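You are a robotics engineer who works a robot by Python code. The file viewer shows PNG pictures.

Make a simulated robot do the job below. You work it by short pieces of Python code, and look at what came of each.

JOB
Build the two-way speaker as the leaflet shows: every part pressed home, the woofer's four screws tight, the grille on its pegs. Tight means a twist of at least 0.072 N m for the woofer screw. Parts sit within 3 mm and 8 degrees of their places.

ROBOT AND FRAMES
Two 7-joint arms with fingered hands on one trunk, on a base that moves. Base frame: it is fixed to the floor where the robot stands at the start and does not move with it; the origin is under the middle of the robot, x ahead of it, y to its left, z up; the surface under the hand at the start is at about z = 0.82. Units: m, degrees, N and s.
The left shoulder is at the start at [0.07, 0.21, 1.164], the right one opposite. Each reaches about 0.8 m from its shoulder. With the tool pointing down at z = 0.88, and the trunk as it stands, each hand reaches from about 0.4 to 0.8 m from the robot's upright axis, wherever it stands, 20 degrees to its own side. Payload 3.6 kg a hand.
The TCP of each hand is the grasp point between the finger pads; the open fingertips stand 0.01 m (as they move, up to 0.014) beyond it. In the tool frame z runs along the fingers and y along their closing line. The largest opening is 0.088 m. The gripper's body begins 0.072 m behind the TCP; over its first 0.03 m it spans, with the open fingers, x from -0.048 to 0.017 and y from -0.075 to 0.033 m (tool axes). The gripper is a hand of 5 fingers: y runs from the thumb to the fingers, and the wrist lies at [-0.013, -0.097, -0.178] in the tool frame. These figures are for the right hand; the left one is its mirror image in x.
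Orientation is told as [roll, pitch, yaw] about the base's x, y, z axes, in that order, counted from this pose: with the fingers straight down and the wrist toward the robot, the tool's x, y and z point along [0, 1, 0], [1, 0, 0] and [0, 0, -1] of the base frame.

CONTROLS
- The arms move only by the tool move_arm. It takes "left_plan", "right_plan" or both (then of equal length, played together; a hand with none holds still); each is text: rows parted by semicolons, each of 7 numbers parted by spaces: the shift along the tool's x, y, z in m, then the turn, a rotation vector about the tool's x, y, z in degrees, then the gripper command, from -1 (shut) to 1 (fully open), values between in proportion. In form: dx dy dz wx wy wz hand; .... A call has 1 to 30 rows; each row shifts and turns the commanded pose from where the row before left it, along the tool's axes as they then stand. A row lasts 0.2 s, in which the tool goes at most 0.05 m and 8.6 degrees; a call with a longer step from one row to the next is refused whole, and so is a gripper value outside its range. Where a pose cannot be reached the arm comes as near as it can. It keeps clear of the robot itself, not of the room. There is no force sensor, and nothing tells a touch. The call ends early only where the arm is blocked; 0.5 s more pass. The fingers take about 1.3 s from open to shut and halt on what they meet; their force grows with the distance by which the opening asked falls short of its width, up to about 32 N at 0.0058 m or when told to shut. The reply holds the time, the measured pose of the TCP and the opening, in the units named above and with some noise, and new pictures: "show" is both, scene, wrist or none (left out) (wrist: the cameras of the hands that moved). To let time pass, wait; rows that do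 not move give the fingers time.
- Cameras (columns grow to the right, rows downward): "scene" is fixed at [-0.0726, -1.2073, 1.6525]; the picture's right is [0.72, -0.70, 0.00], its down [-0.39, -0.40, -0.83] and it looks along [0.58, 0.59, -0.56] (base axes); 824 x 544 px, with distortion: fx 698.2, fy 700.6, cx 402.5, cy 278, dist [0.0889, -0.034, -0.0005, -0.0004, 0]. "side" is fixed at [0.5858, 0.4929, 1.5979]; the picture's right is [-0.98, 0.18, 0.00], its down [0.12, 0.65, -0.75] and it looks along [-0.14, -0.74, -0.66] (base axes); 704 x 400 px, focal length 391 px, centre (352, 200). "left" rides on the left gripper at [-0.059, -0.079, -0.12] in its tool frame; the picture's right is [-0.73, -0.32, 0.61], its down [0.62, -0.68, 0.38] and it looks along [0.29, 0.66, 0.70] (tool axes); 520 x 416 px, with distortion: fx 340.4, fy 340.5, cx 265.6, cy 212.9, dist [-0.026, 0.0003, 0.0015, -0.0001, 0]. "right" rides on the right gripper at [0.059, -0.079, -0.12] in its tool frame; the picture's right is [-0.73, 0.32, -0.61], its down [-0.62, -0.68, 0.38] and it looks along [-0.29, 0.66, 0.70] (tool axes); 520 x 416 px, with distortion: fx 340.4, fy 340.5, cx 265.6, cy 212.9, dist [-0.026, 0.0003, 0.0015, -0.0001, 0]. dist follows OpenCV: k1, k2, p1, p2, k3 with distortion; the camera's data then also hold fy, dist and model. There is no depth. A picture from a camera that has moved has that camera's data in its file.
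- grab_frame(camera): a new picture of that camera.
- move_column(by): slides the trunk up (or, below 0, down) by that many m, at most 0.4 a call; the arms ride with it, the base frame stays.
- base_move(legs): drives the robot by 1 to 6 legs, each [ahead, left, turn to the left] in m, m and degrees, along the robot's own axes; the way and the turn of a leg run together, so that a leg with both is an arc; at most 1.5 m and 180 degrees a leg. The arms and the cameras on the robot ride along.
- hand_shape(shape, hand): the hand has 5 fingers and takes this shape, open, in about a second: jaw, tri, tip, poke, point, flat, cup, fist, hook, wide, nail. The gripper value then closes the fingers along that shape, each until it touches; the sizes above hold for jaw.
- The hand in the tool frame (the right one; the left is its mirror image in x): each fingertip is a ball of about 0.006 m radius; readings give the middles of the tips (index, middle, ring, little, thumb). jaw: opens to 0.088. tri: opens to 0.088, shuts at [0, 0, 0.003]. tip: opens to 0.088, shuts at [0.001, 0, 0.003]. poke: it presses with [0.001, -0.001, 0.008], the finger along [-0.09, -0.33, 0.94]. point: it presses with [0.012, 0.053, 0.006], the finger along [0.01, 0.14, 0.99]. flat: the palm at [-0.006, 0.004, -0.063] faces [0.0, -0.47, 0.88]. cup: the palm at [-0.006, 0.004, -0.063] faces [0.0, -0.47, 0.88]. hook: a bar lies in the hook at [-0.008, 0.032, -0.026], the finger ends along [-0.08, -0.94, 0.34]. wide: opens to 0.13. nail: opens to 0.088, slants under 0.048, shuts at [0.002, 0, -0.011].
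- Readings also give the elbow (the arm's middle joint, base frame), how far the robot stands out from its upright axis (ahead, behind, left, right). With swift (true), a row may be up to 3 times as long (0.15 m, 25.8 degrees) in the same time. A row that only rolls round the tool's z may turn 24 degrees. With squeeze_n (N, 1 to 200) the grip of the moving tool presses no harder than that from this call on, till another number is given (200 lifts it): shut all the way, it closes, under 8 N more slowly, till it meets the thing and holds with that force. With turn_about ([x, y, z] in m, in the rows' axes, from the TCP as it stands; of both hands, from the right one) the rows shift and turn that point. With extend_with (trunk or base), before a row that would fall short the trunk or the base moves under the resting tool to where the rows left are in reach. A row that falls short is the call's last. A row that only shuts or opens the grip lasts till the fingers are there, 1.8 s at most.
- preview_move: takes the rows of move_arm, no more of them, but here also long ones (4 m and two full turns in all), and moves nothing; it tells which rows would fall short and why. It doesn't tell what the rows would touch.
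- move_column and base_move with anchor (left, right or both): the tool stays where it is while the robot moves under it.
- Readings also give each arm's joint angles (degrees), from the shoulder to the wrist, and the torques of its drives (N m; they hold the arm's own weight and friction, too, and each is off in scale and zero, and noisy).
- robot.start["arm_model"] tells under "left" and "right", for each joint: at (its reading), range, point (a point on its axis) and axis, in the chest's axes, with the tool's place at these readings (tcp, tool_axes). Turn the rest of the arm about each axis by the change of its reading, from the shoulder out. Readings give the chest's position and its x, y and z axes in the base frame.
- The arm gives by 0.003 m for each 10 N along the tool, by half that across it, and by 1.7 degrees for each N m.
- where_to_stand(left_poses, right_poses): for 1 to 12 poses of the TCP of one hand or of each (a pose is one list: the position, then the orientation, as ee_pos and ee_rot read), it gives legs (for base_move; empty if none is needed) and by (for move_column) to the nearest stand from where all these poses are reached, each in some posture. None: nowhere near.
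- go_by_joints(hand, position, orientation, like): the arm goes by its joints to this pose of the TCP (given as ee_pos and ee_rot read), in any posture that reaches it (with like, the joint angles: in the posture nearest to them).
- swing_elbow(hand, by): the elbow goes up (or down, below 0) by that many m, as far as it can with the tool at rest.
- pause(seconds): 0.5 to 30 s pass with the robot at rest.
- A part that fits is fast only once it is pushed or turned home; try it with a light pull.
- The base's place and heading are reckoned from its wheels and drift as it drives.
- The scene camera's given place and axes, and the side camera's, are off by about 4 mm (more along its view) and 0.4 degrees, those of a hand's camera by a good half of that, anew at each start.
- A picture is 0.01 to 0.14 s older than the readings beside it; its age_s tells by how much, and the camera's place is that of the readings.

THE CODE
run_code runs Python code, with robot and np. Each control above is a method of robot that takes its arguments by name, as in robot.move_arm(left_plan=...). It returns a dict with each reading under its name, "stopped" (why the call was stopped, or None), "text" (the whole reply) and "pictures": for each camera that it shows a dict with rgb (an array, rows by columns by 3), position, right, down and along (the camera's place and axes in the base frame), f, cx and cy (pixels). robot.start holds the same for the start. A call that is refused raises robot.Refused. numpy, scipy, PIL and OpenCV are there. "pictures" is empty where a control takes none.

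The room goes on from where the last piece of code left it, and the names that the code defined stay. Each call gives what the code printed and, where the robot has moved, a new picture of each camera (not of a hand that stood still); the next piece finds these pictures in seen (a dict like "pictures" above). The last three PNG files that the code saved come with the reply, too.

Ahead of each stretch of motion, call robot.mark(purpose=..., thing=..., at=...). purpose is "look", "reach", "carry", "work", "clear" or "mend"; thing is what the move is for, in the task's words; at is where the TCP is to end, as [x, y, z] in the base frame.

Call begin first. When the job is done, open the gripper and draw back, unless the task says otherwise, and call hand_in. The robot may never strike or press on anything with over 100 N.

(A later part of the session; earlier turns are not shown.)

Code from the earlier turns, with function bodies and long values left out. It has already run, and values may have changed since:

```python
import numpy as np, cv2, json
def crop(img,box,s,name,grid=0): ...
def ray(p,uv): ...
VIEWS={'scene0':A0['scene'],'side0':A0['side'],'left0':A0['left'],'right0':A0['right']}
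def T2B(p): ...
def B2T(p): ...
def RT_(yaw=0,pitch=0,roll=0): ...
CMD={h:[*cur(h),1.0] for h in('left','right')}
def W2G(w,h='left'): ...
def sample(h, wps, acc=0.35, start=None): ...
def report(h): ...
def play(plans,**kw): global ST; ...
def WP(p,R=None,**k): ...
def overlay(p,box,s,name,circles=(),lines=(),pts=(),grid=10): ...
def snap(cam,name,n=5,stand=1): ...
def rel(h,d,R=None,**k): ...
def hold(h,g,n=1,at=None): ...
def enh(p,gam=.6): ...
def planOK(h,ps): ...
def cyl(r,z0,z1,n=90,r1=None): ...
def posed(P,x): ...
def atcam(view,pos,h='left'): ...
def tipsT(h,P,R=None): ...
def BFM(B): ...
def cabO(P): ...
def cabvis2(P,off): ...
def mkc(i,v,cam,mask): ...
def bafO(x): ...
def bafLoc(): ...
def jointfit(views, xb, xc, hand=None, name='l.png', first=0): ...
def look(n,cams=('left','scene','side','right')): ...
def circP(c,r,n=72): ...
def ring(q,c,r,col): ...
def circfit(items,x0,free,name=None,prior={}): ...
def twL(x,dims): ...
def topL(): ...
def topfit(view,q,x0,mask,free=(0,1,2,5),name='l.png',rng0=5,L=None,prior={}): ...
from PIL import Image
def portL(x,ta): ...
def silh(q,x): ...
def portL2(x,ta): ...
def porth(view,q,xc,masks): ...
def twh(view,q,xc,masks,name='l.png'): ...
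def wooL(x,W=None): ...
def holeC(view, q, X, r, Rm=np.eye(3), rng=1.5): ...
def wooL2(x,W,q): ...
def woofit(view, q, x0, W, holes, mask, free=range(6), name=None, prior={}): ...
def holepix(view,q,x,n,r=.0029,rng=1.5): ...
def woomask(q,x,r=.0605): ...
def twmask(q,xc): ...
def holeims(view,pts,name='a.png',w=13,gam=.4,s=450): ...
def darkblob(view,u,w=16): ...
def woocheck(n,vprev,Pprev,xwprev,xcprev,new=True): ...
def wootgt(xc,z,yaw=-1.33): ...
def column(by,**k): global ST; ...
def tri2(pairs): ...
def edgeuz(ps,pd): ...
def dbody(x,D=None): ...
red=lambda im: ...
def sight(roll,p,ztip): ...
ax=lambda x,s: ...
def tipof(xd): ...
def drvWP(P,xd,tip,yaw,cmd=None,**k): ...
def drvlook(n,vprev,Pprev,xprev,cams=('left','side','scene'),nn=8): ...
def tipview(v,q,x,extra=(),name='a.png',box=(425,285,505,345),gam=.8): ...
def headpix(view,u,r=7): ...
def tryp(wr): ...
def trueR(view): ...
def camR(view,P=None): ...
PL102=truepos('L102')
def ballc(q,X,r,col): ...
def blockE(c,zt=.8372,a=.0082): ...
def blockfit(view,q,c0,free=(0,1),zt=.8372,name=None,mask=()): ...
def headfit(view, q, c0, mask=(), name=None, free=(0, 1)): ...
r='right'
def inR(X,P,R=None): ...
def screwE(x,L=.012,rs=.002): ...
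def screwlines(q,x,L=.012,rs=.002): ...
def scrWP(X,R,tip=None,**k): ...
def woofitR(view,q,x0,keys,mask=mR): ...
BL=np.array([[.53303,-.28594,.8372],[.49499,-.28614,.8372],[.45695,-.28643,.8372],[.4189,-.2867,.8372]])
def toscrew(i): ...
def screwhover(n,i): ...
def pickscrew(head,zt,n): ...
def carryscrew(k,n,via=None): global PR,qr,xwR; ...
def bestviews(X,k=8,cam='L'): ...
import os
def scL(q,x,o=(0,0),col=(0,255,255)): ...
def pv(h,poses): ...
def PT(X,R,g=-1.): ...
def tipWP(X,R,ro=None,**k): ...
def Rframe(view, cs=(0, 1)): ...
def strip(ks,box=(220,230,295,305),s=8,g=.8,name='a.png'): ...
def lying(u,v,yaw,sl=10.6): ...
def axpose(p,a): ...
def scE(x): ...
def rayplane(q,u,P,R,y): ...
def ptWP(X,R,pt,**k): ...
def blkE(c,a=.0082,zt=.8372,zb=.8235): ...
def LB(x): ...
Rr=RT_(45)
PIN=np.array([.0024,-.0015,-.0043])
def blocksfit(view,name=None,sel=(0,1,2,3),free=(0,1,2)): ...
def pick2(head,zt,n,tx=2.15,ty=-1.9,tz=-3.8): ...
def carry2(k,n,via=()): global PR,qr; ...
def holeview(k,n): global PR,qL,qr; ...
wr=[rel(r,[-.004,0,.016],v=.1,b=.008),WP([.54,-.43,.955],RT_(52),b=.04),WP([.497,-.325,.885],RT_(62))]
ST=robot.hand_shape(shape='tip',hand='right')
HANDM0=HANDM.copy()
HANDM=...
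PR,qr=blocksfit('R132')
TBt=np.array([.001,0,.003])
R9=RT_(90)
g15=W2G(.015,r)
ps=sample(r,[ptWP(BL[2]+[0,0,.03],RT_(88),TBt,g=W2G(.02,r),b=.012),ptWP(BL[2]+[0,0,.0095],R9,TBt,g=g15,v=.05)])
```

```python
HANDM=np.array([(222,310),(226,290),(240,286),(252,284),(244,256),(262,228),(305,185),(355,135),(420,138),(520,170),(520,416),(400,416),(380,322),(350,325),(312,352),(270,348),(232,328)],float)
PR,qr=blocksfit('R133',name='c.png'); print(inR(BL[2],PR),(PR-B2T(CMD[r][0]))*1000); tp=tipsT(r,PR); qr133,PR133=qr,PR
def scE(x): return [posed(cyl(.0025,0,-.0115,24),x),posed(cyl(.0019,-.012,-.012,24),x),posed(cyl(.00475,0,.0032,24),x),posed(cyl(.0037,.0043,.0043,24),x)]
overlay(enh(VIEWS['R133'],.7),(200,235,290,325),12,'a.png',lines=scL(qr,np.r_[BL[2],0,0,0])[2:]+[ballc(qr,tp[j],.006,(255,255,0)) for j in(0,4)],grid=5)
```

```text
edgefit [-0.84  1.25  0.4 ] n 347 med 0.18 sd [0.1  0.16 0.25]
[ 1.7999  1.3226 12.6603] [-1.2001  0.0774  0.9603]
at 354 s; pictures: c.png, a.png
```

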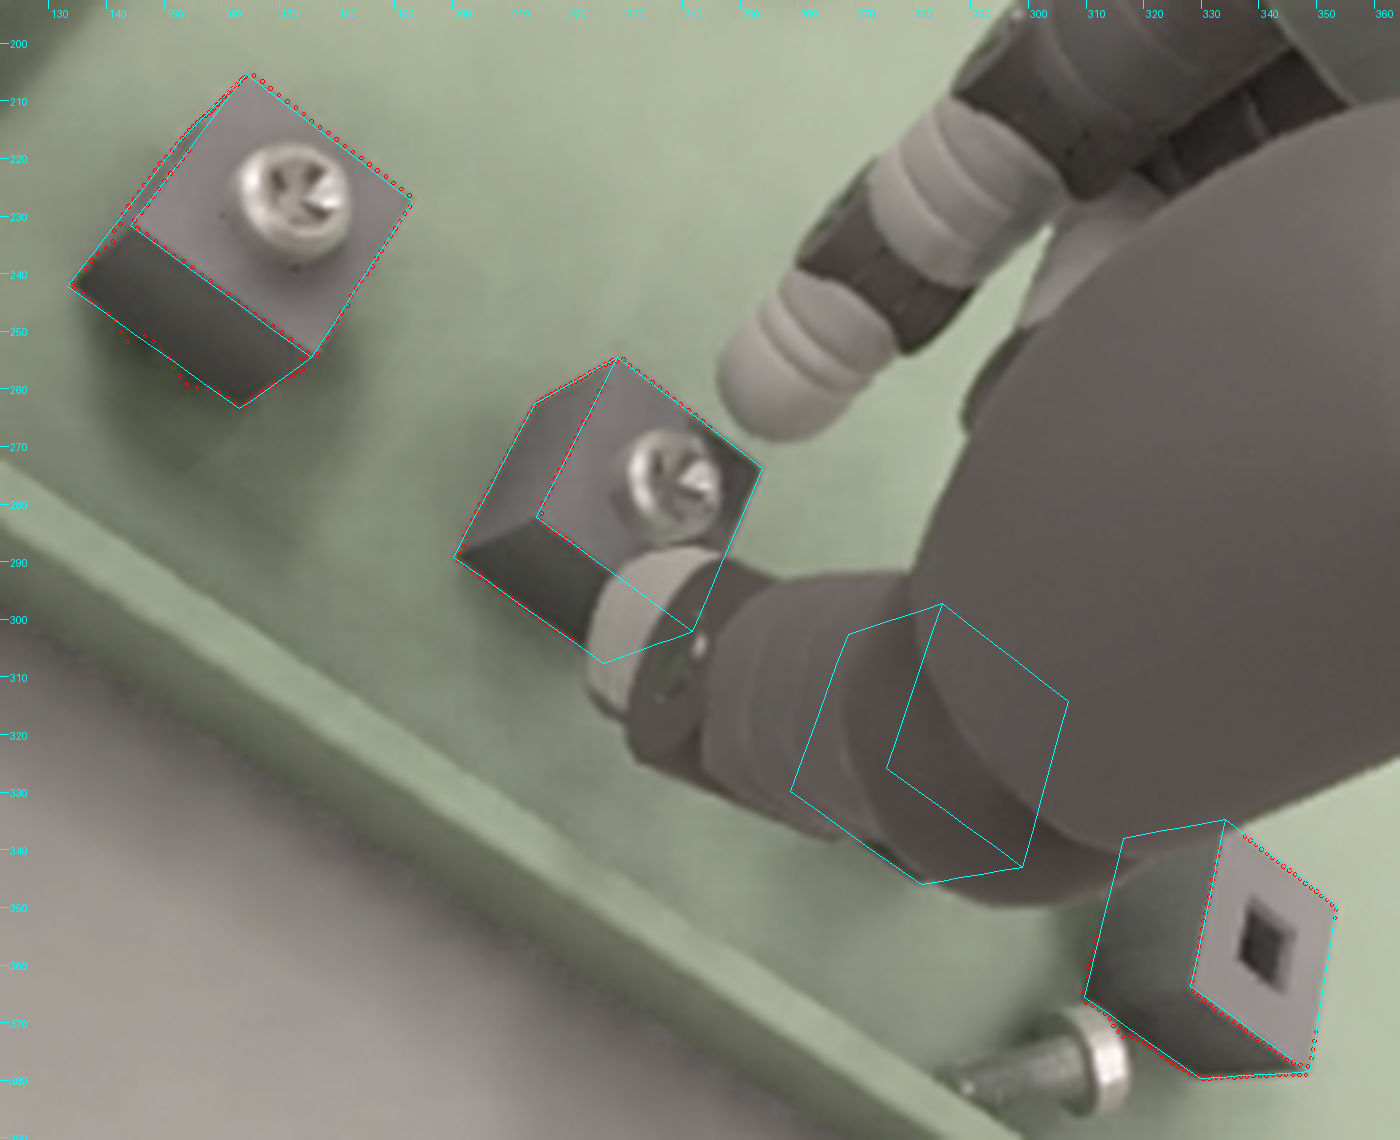

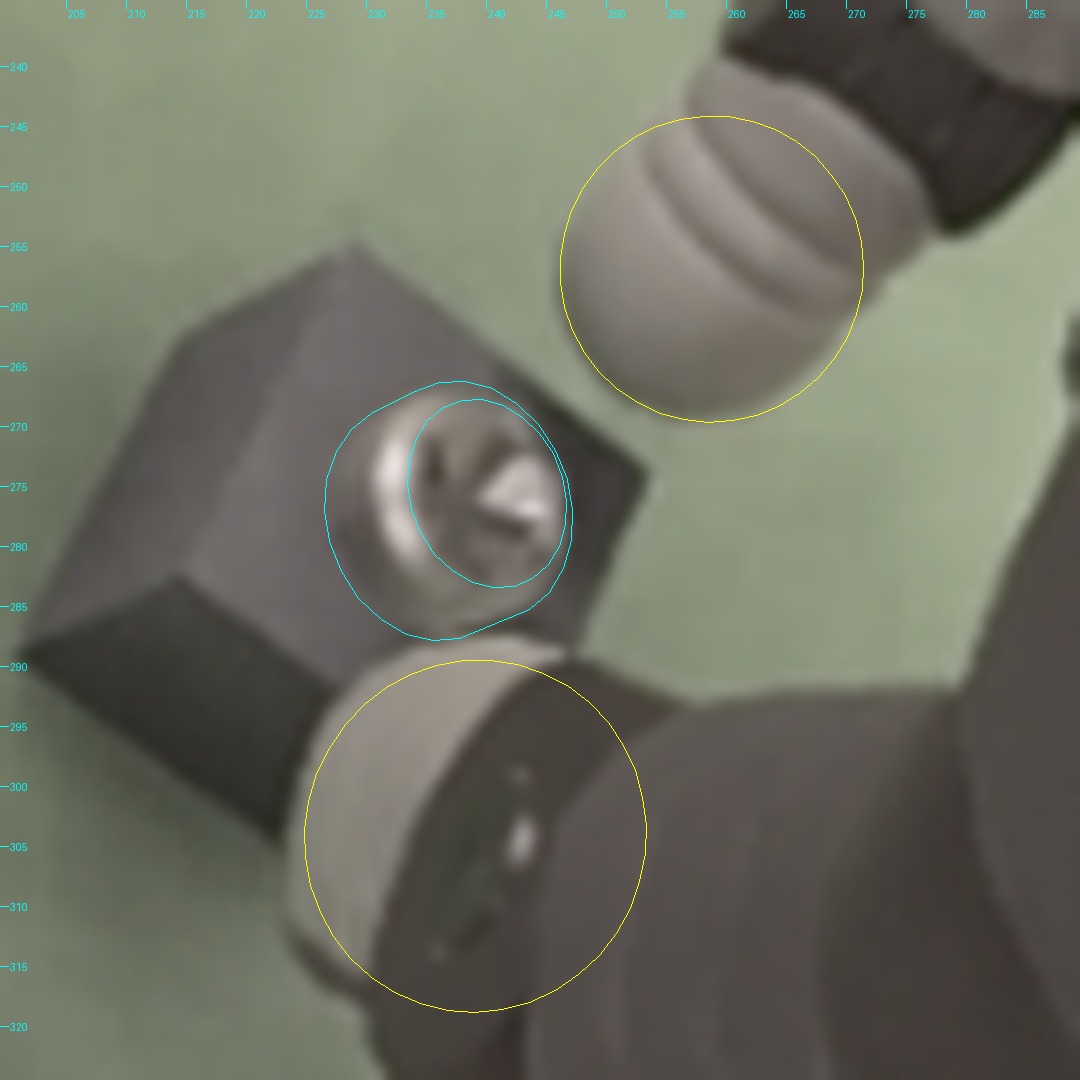

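```python
def nudge(dt,dz,v=.02,g=None,sq=None):
    d=B2T(CMD[r][1]@(np.r_[dt,0]/1000)); d[2]=0; k={} if sq is None else dict(squeeze_n=sq)
    ps=sample(r,[rel(r,d+[0,0,dz*.3/1000],v=v,b=.0008),rel(r,d+[0,0,dz/1000],v=v)])
    if g is not None: ps+=hold(r,g,1,at=ps[-1])
    play({r:ps},**k)
nudge((1.7,2.1),-4.9); look(134,('right',))
PR,qr=blocksfit('R134'); print(inR(BL[2],PR),ST['right_fingertips'][0],ST['right_fingertips'][4]); tp=tipsT(r,PR)
overlay(enh(VIEWS['R134'],.7),(200,235,290,325),11,'a.png',lines=scL(qr,np.r_[BL[2],0,0,0])[2:]+[ballc(qr,tp[j],.006,(255,255,0)) for j in(0,4)],grid=5)
```

```text
TEXT: ["right joints allow a turn about the tool's z of: [60.0, -100.0]"]
right t 354.7 T [ 0.4556 -0.2852  0.8454] rpy [-0.2  0.3 90.1] err mm [-2.6  0.6  1.4] deg [-0.3 -0.2  0.1] w 0.0152 chest 1.2325 
   q [66.0, 11.2, -102.9, 98.2, 60.1, -40.5, 5.1] 
   tq [11.09, -1.56, 5.49, 2.28, -0.02, 0.54, 0.03] stopped None
R134 tool by cam pose [ 0.4573 -0.2851  0.8444] minus cmd [-1.   0.6  0.4] [-0.24 -0.23 -0.09]
edgefit [-0.36  1.01 -0.22] n 354 med 0.14 sd [0.09 0.14 0.21]
[-0.1389 -0.2854  7.9307] [0.0013, 0.0125, 0.0031] [0.0006, -0.0142, 0.0028]
at 355 s; pictures: scene, right, side, a.png
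```

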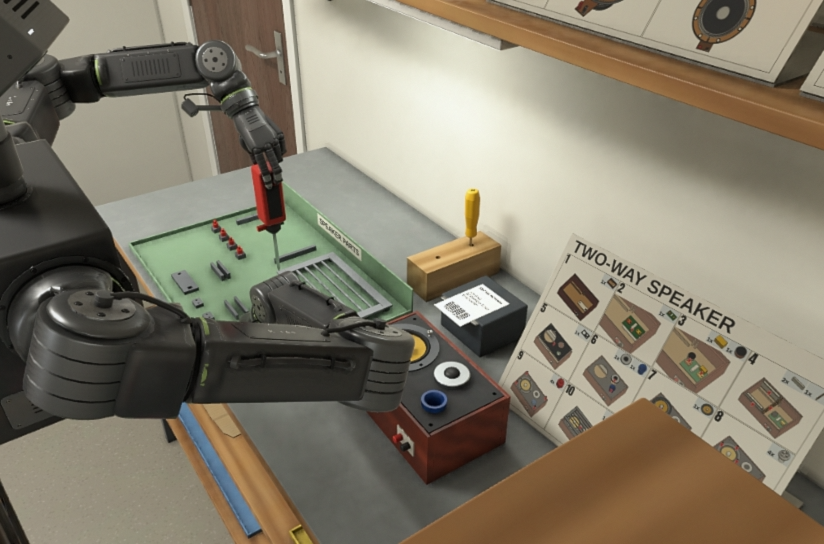

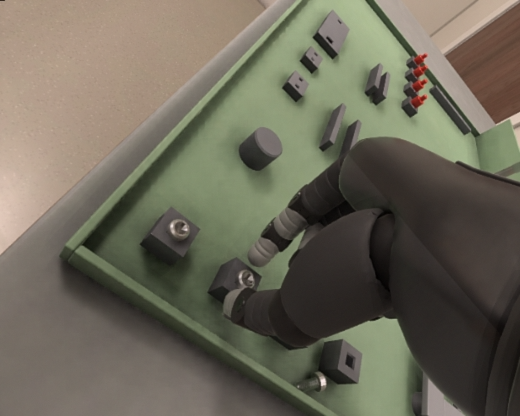

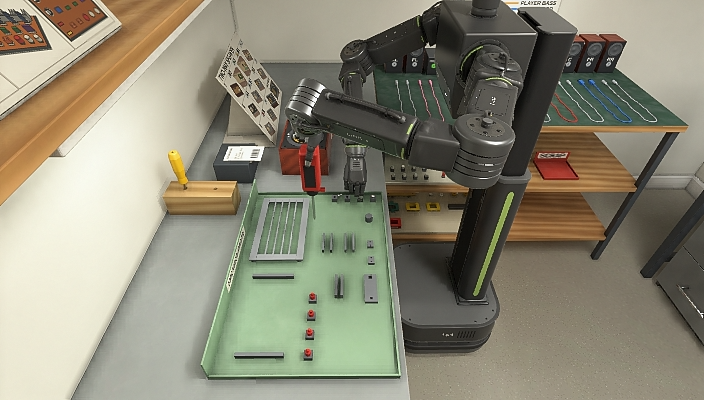

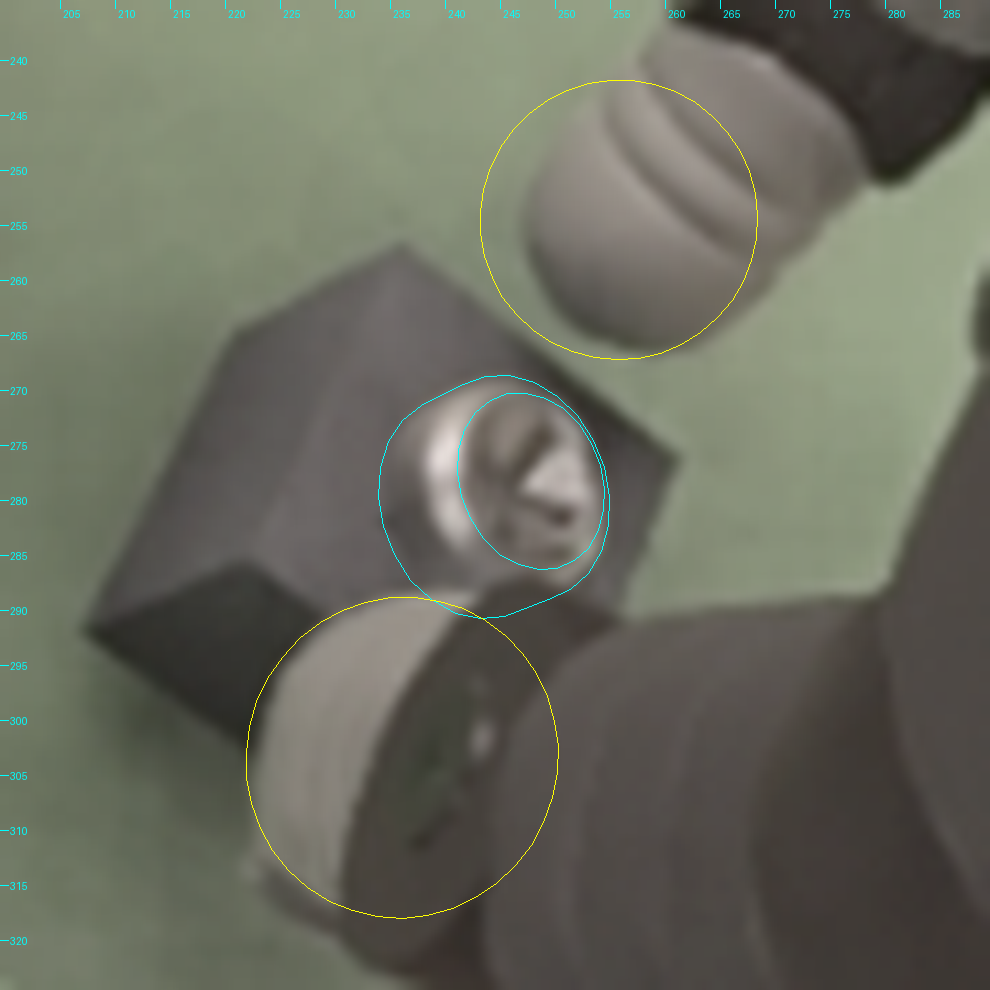

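```python
play({r:hold(r,-1.,1)},squeeze_n=5); snap('right','R135c',n=5)
PR,qr=blocksfit('R135c'); print(inR(BL[2],PR),ST['right_fingertips'][0],ST['right_fingertips'][4])
strip(['R134','R135c'],box=(210,240,280,315),s=12,g=.7)
```

```text
TEXT: ["right joints allow a turn about the tool's z of: [60.0, -100.0]"]
right t 355.9 T [ 0.4558 -0.2856  0.8446] rpy [-0.3  0.2 90.1] err mm [-2.4  0.1  0.6] deg [-0.2 -0.3  0.1] w 0.0056 chest 1.2326 
   q [66.1, 11.1, -102.8, 98.2, 60.1, -40.6, 5.2] 
   tq [10.79, -1.84, 4.65, 2.05, 0.03, 0.25, 0.02] stopped None
R135c tool by cam pose [ 0.4556 -0.2847  0.8464] minus cmd [-2.7  1.1  2.4] [-0.29 -0.33 -0.02]
edgefit [-0.9   0.83 -0.64] n 348 med 0.2 sd [0.1  0.14 0.23]
[-0.3575 -0.4554  8.9574] [0.0005, 0.0067, 0.0026] [0.0006, -0.007, 0.0022]
at 356 s; pictures: scene, right, side, a.png
```

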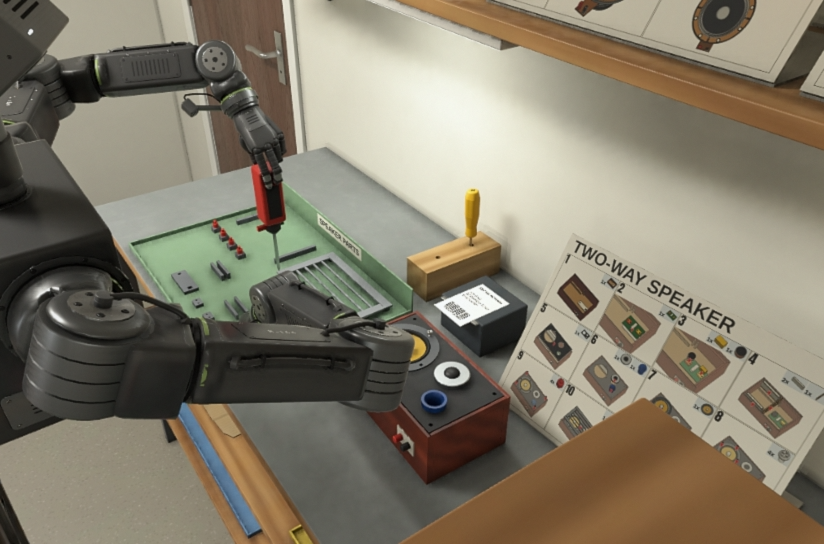

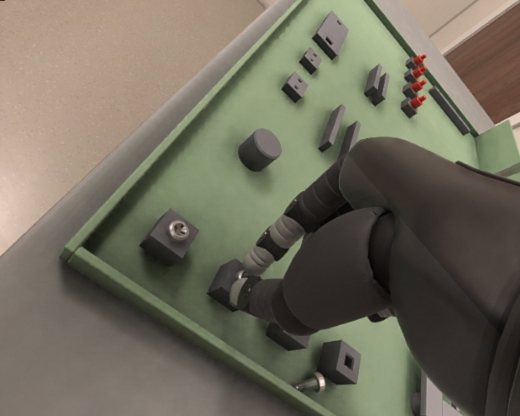

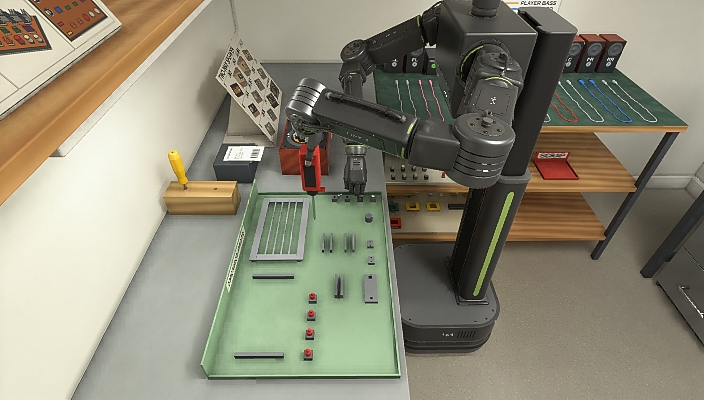

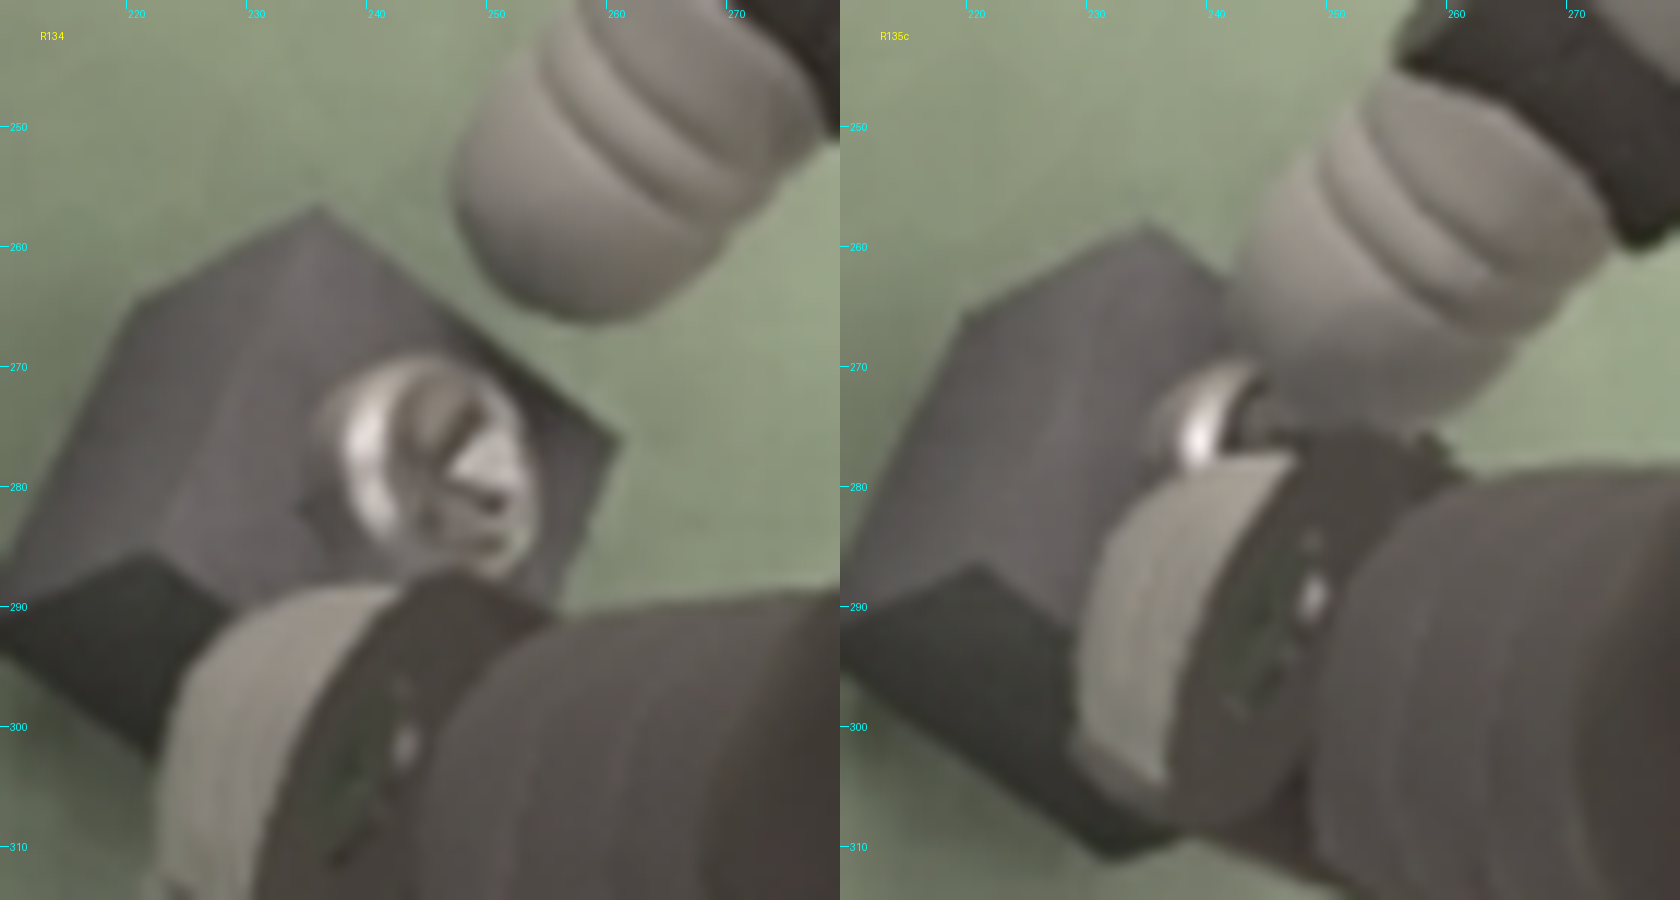

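```python
robot.mark(purpose='reach',thing='woofer screw',at=list(ptWP(BL[2],Rr,PIN)['p']))
ps=hold(r,W2G(.02,r),1); ps+=sample(r,[rel(r,[0,0,.008],v=.06,b=.003),WP(BL[2]+[.003,0,.02],Rr,g=W2G(.05,r))],start=ps[-1]); play({r:ps},squeeze_n=5)
ST=robot.hand_shape(shape='nail',hand='right'); CMD[r][2]=1.; HANDM=HANDM0.copy()
RO2=np.array([-.002,.0008,.0008]); PIN=np.array([.0015,-.0015,-.0038]); g13=W2G(.0135,r)
ps=hold(r,g13,1); ps+=sample(r,[ptWP(BL[2]+[0,0,.003],Rr,PIN,v=.06)],start=ps[-1]); play({r:ps},squeeze_n=5)
look(136,('right',)); PR,qr=blocksfit('R136'); hb=inR(BL[2],PR); print(hb,ST['right_fingertips'][0],ST['right_fingertips'][4]); tp=tipsT(r,PR)
overlay(enh(VIEWS['R136'],.8),(215,225,295,305),12,'a.png',lines=scL(qr,np.r_[BL[2],0,0,0])[2:]+[ballc(qr,tp[j],.006,(255,255,0)) for j in(0,4)],grid=5)
```

```text
TEXT: ["right joints allow a turn about the tool's z of: [10.0, -140.0]"]
right t 359.2 T [ 0.4574 -0.2858  0.8581] rpy [ 0.   0.2 45.1] err mm [-2.6  0.6  0.9] deg [-0.1  0.1  0.1] w 0.0474 chest 1.2317 
   q [51.7, 9.4, -92.7, 107.8, 20.6, -71.8, 58.0] 
   tq [9.38, -3.22, 5.04, 3.15, -0.44, 0.25, 0.04] stopped None
TEXT: ["right joints allow a turn about the tool's z of: [20.0, -140.0]"]
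right t 363.0 T [ 0.4595 -0.2859  0.8357] rpy [-0.1  0.2 45.1] err mm [-1.5  1.3  0.1] deg [-0.2  0.1  0.1] w 0.0146 chest 1.2317 
   q [49.8, 9.6, -93.8, 104.9, 18.5, -68.9, 57.7] 
   tq [9.19, -3.42, 4.55, 3.54, -0.4, 0.35, 0.01] stopped None
R136 tool by cam pose [ 0.4588 -0.2857  0.8359] minus cmd [-2.2  1.5  0.3] [-0.34  0.09  0.15]
edgefit [-0.07  0.49 -0.63] n 206 med 0.15 sd [0.29 0.13 0.63]
[ 1.5444 -1.7237 -0.7843] [0.0016, 0.0132, -0.0105] [0.0021, -0.0136, -0.0122]
at 363 s; pictures: scene, right, side, a.png
```

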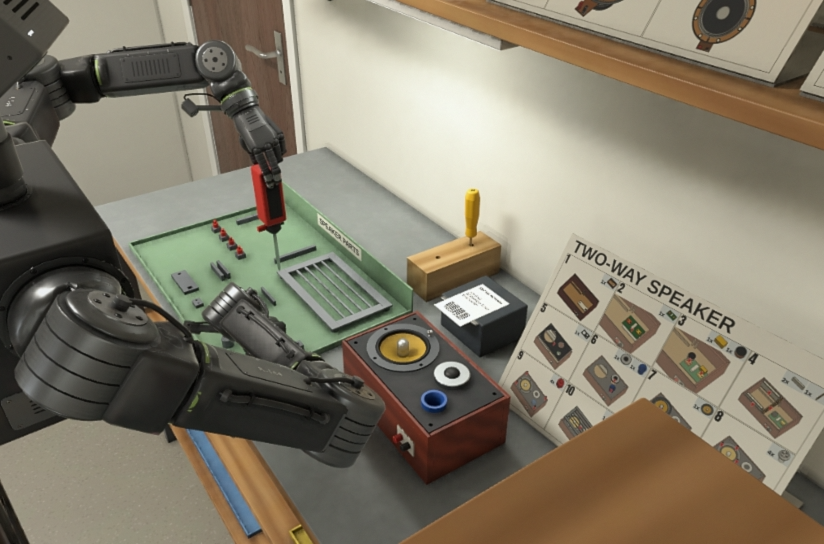

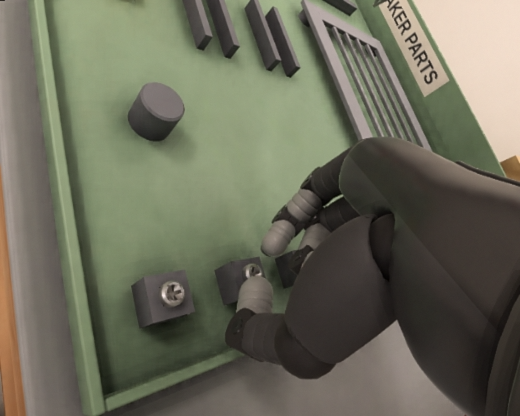

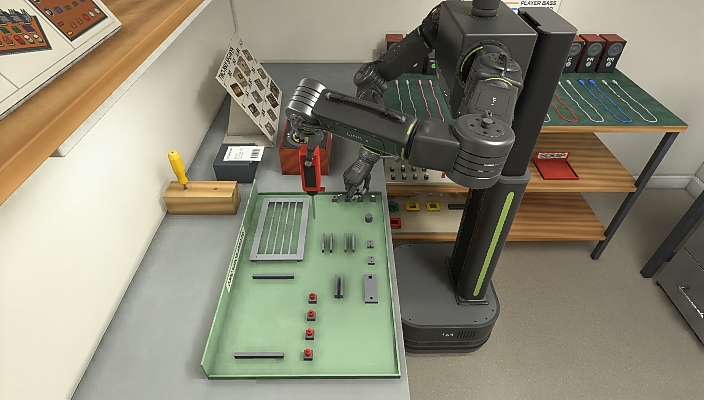

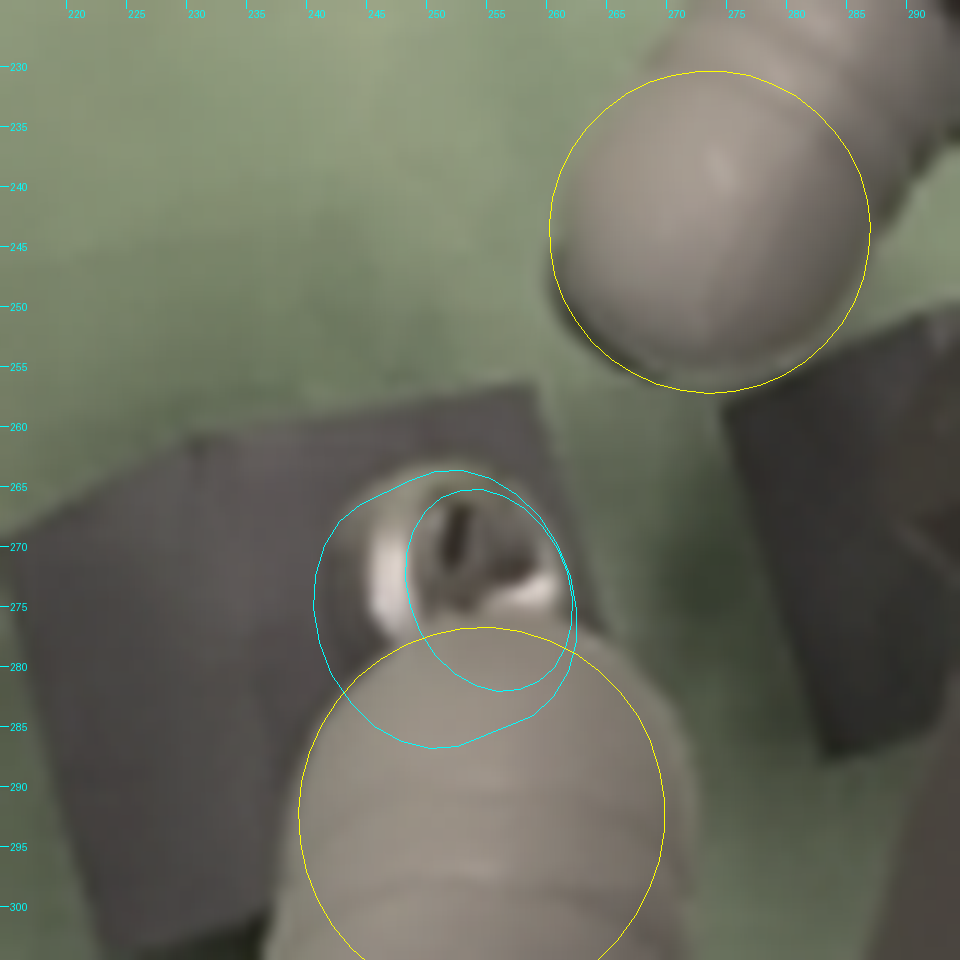

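```python
nudge((.6,-.2),-3.0,g=-1.,sq=4); snap('right','R137c',n=3); P,q=blocksfit('R137c'); print(inR(BL[2],P),ST['right_fingertips'][0],ST['right_fingertips'][4])
robot.mark(purpose='carry',thing='woofer screw',at=list(CMD[r][0]+[0,0,.017]))
play({r:sample(r,[rel(r,[0,0,.0175],v=.035)])},squeeze_n=4); look(137,('right',)); PR,qr=blocksfit('R137'); print(inR(BL[2],PR),ST['right_fingertips'][0],ST['right_fingertips'][4])
strip(['R137c','R137'],box=(205,240,280,310),s=12)
```

```text
TEXT: ["right joints allow a turn about the tool's z of: [20.0, -140.0]"]
right t 364.6 T [ 0.4571 -0.2865  0.8331] rpy [-0.1  0.1 45.2] err mm [-3.4  0.4  0.5] deg [-0.1 -0.   0.2] w 0.0055 chest 1.2318 
   q [49.5, 9.6, -94.0, 104.7, 18.1, -68.6, 57.8] 
   tq [9.44, -2.5, 4.44, 3.2, -0.14, -0.03, -0.03] stopped None
R137c tool by cam pose [ 0.4574 -0.2852  0.8332] minus cmd [-3.1  1.7  0.6] [-0.18  0.17  0.19]
edgefit [-0.72  0.37 -0.84] n 189 med 0.18 sd [0.31 0.12 0.66]
[ 0.6031 -0.8672 -3.2273] [0.0032, 0.0075, -0.0107] [0.0021, -0.0113, -0.0115]
TEXT: ["right joints allow a turn about the tool's z of: [10.0, -140.0]"]
right t 365.8 T [ 0.4584 -0.2868  0.85  ] rpy [-0.1  0.1 45.2] err mm [-2.1  0.1 -0.1] deg [-0.1 -0.   0.2] w 0.0029 chest 1.2319 
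   q [51.2, 9.7, -93.5, 106.9, 19.8, -70.6, 58.1] 
   tq [9.77, -3.47, 5.05, 3.52, -0.32, 0.21, 0.04] stopped None
R137 tool by cam pose [ 0.458  -0.2866  0.8519] minus cmd [-2.5  0.3  1.8] [-0.19  0.07  0.23]
edgefit [-0.14 -0.12  0.42] n 242 med 0.16 sd [0.27 0.12 0.58]
[ 1.098  -0.8515 13.3525] [0.0027, 0.0069, -0.0103] [0.002, -0.0098, -0.0106]
at 366 s; pictures: scene, right, side, a.png
```

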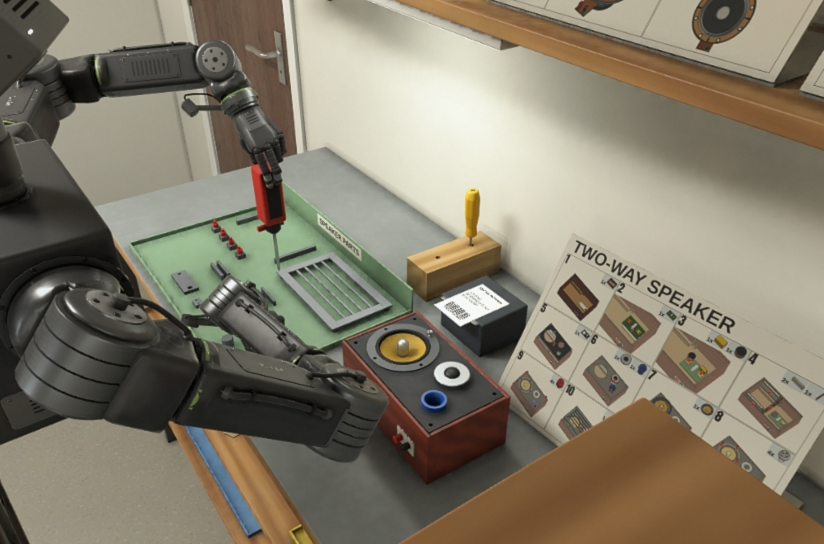

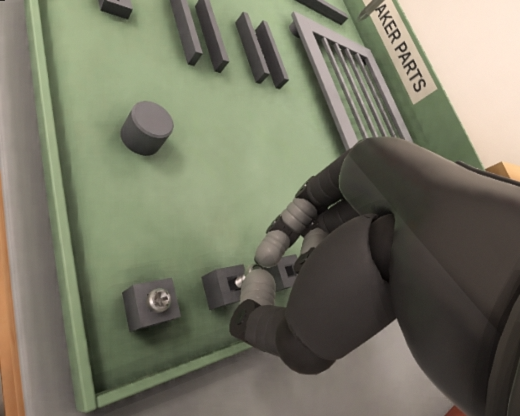

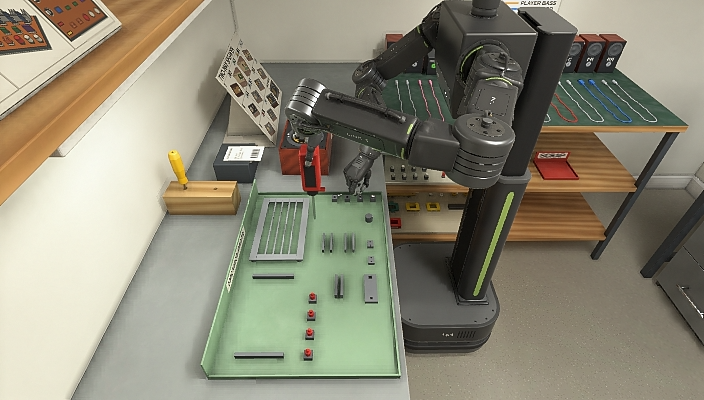

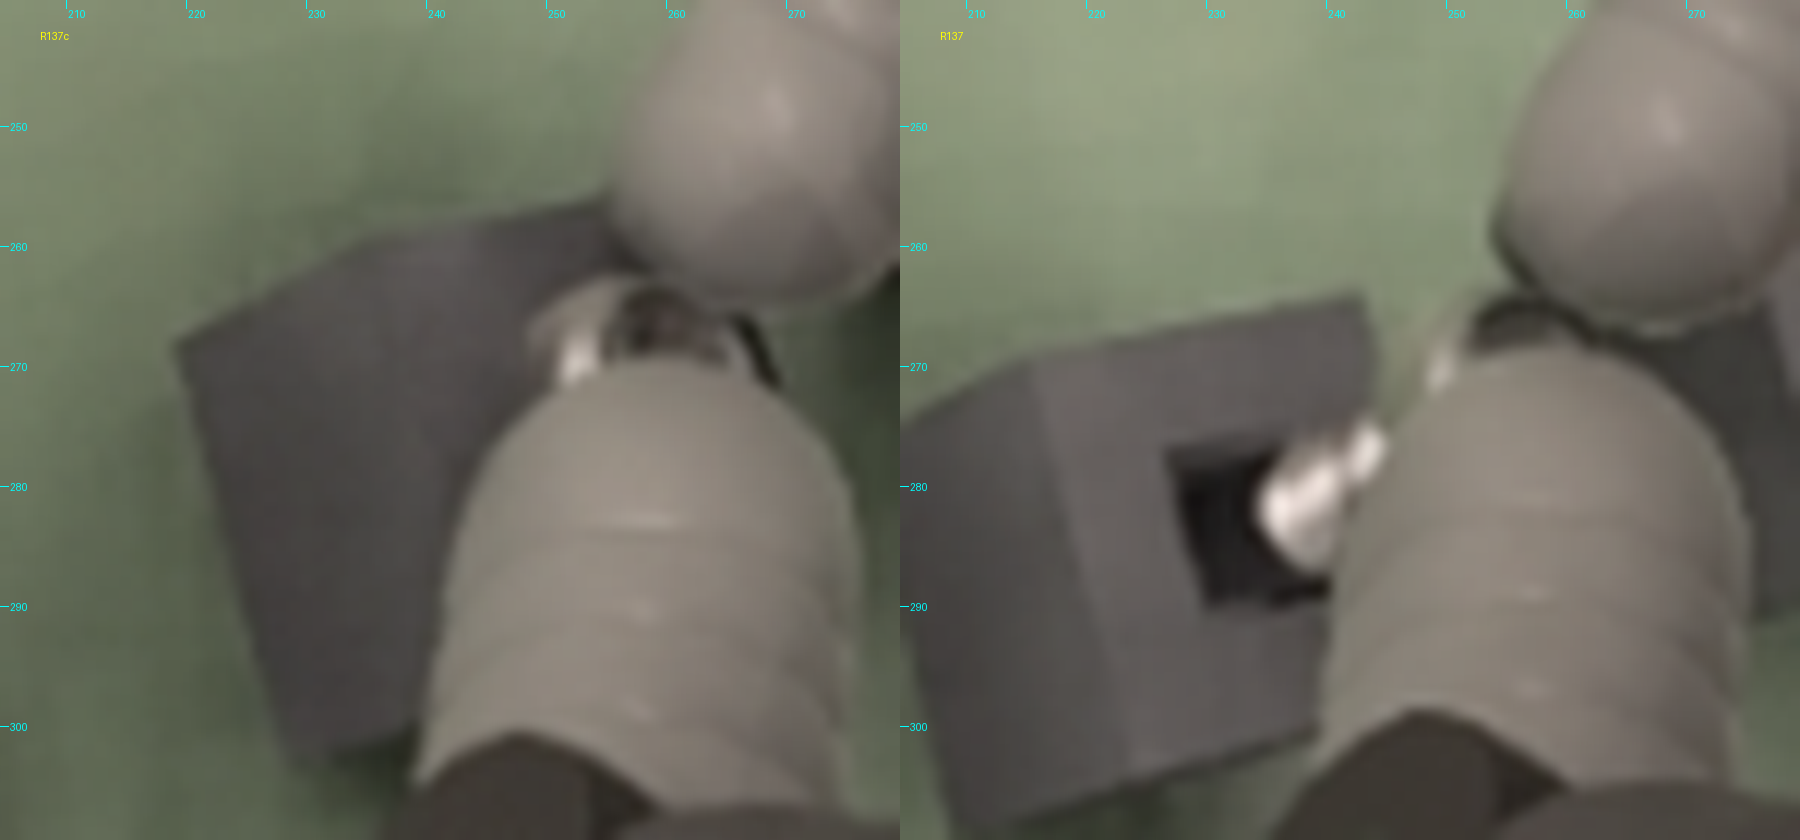

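```python
R_=CMD[r][1]
for y in(-.0008,-.0015,-.0022): print(rayplane(qr,(237.7,283.2),PR,R_,y)*1000)
Tt=rayplane(qr,(237.7,283.2),PR,R_,-.0014)*1000; hb=inR(BL[2],PR)
dx=hb[0]+7.2-Tt[0]; dy=hb[1]-Tt[1]; gap=hb[2]-Tt[2]; print(dx,dy,gap)
d=B2T(R_@np.array([dx,dy,0])/1000)
robot.mark(purpose='work',thing='woofer screw',at=list(CMD[r][0]+T2B(d+[0,0,-.011])))
play({r:sample(r,[rel(r,d,v=.03,b=.0015),rel(r,d+[0,0,-(gap+3.2)/1000],v=.02)])},squeeze_n=4)
look(138,('right',)); PR,qr=blocksfit('R138'); print(inR(BL[2],PR),ST['right_fingertips'][0],ST['right_fingertips'][4])
strip(['R137','R138'],box=(205,240,280,315),s=12)
```

```text
[-0.059  -0.8    11.5552]
[ 0.4586 -1.5    10.3734]
[ 0.9761 -2.2     9.1916]
7.9133590526099375 0.5485066842432554 2.8103170954525396
TEXT: ["right joints allow a turn about the tool's z of: [10.0, -140.0]"]
right t 367.0 T [ 0.4534 -0.2799  0.8472] rpy [ 0.1  0.1 45.3] err mm [-1.9  1.1  3.1] deg [-0.   0.1  0.3] w 0.0037 chest 1.2325 
   q [50.4, 8.5, -93.8, 106.1, 18.9, -70.8, 58.5] 
   tq [7.55, -2.1, 3.14, 2.24, 0.08, 0.06, -0.03] stopped None
R138 tool by cam pose [ 0.4536 -0.2807  0.8473] minus cmd [-1.7  0.2  3.2] [-0.16  0.06  0.1 ]
edgefit [ 0.6   0.06 -0.06] n 167 med 0.09 sd [0.35 0.09 0.79]
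[-7.1263 -1.4329 10.0903] [0.0027, 0.0069, -0.0103] [0.002, -0.0098, -0.0106]
at 367 s; pictures: scene, right, side, a.png
```

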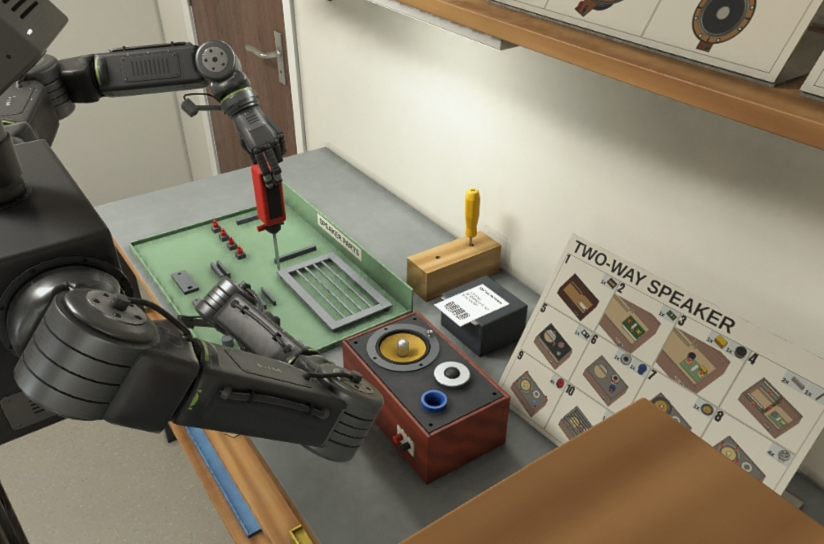

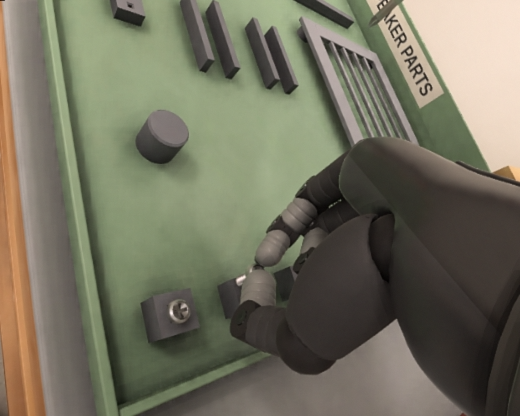

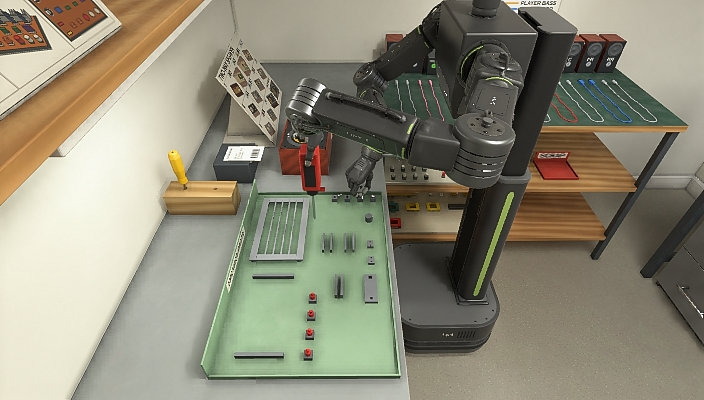

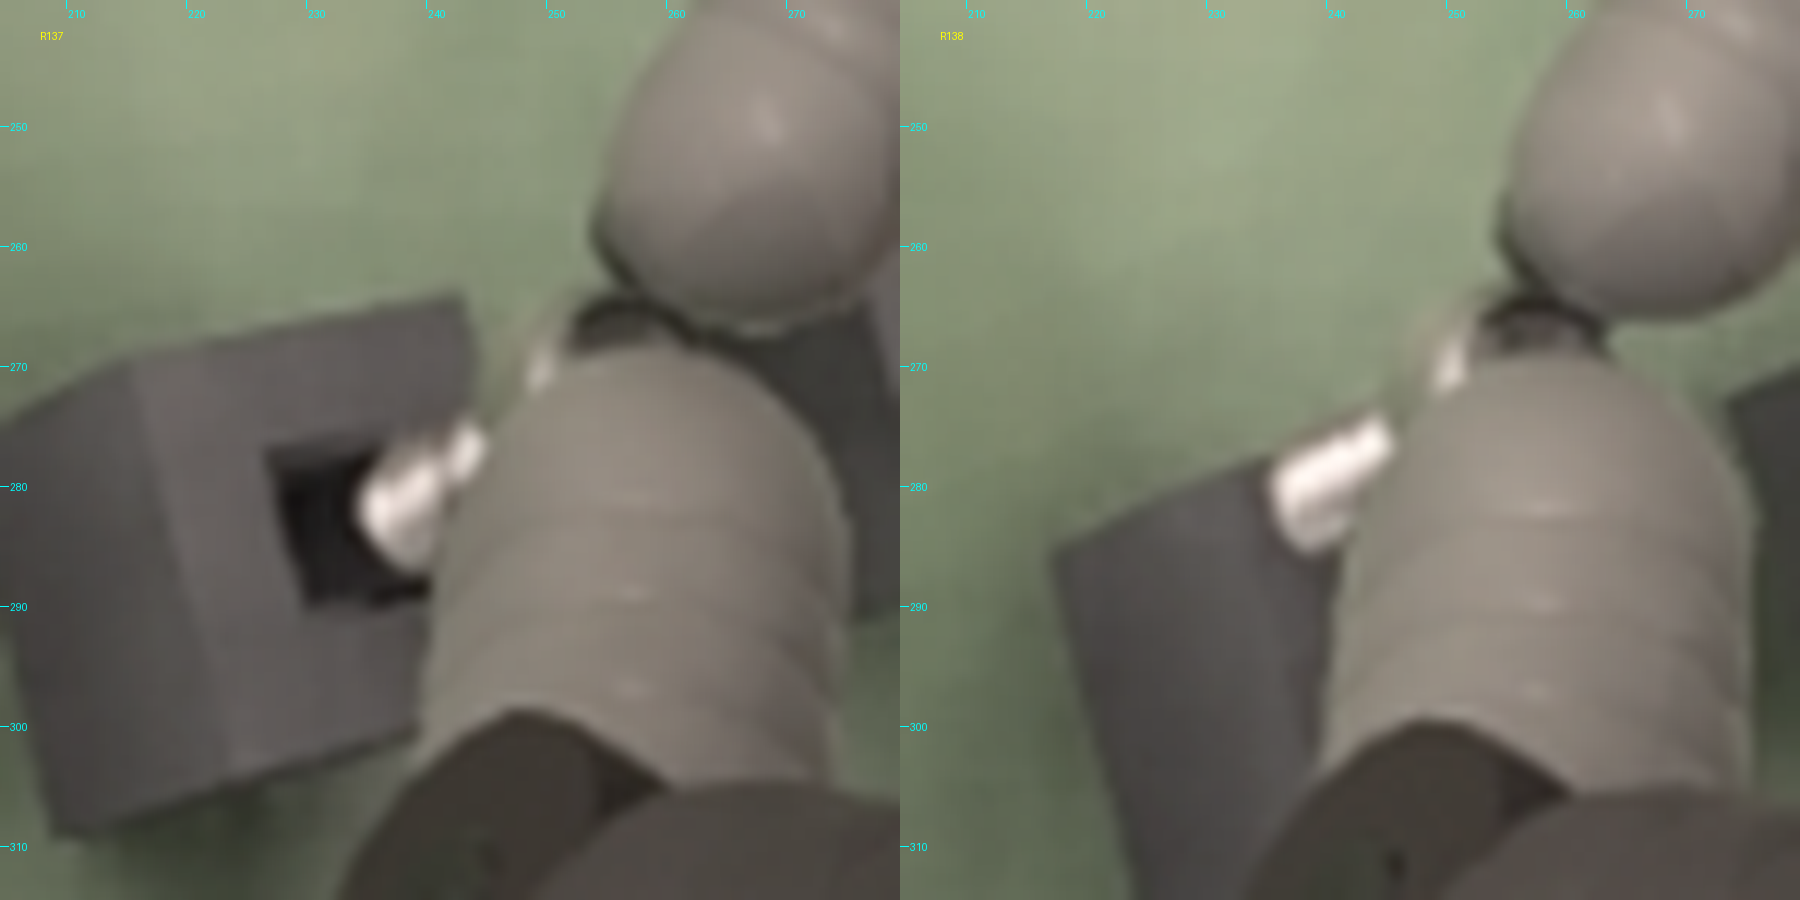

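```python
def rayz(q,u,P,R,z):
    c,v=ray(q,u); v=v[0]; o=R.T@(c-T2B(P)); d=R.T@v; return o+d*(z-o[2])/d[2]
hb=inR(BL[2],PR); Tt=rayz(qr,(239.0,281.3),PR,R_,hb[2]/1000); print(Tt*1000,(B2T(T2B(PR)+R_@Tt)-BL[2])*1000)
ims=[]
for sh in((0,0),(1,0),(0.5,-1)):
    T_=B2T(T2B(PR)+R_@Tt); U_=B2T(T2B(PR)+R_@(Tt+np.array([sh[0],sh[1],-12])/1000)); x=axpose(U_,T_-U_)
    overlay(enh(VIEWS['R138'],.8),(228,255,272,295),14,'t.png',lines=scL(qr,x),grid=5); ims.append(np.array(Image.open('t.png')))
os.remove('t.png'); Image.fromarray(np.hstack(ims)).save('a.png')
```

```text
[ 0.3819 -0.449  10.0903] [-4.6133  6.0048  0.    ]
at 367 s; pictures: a.png
```

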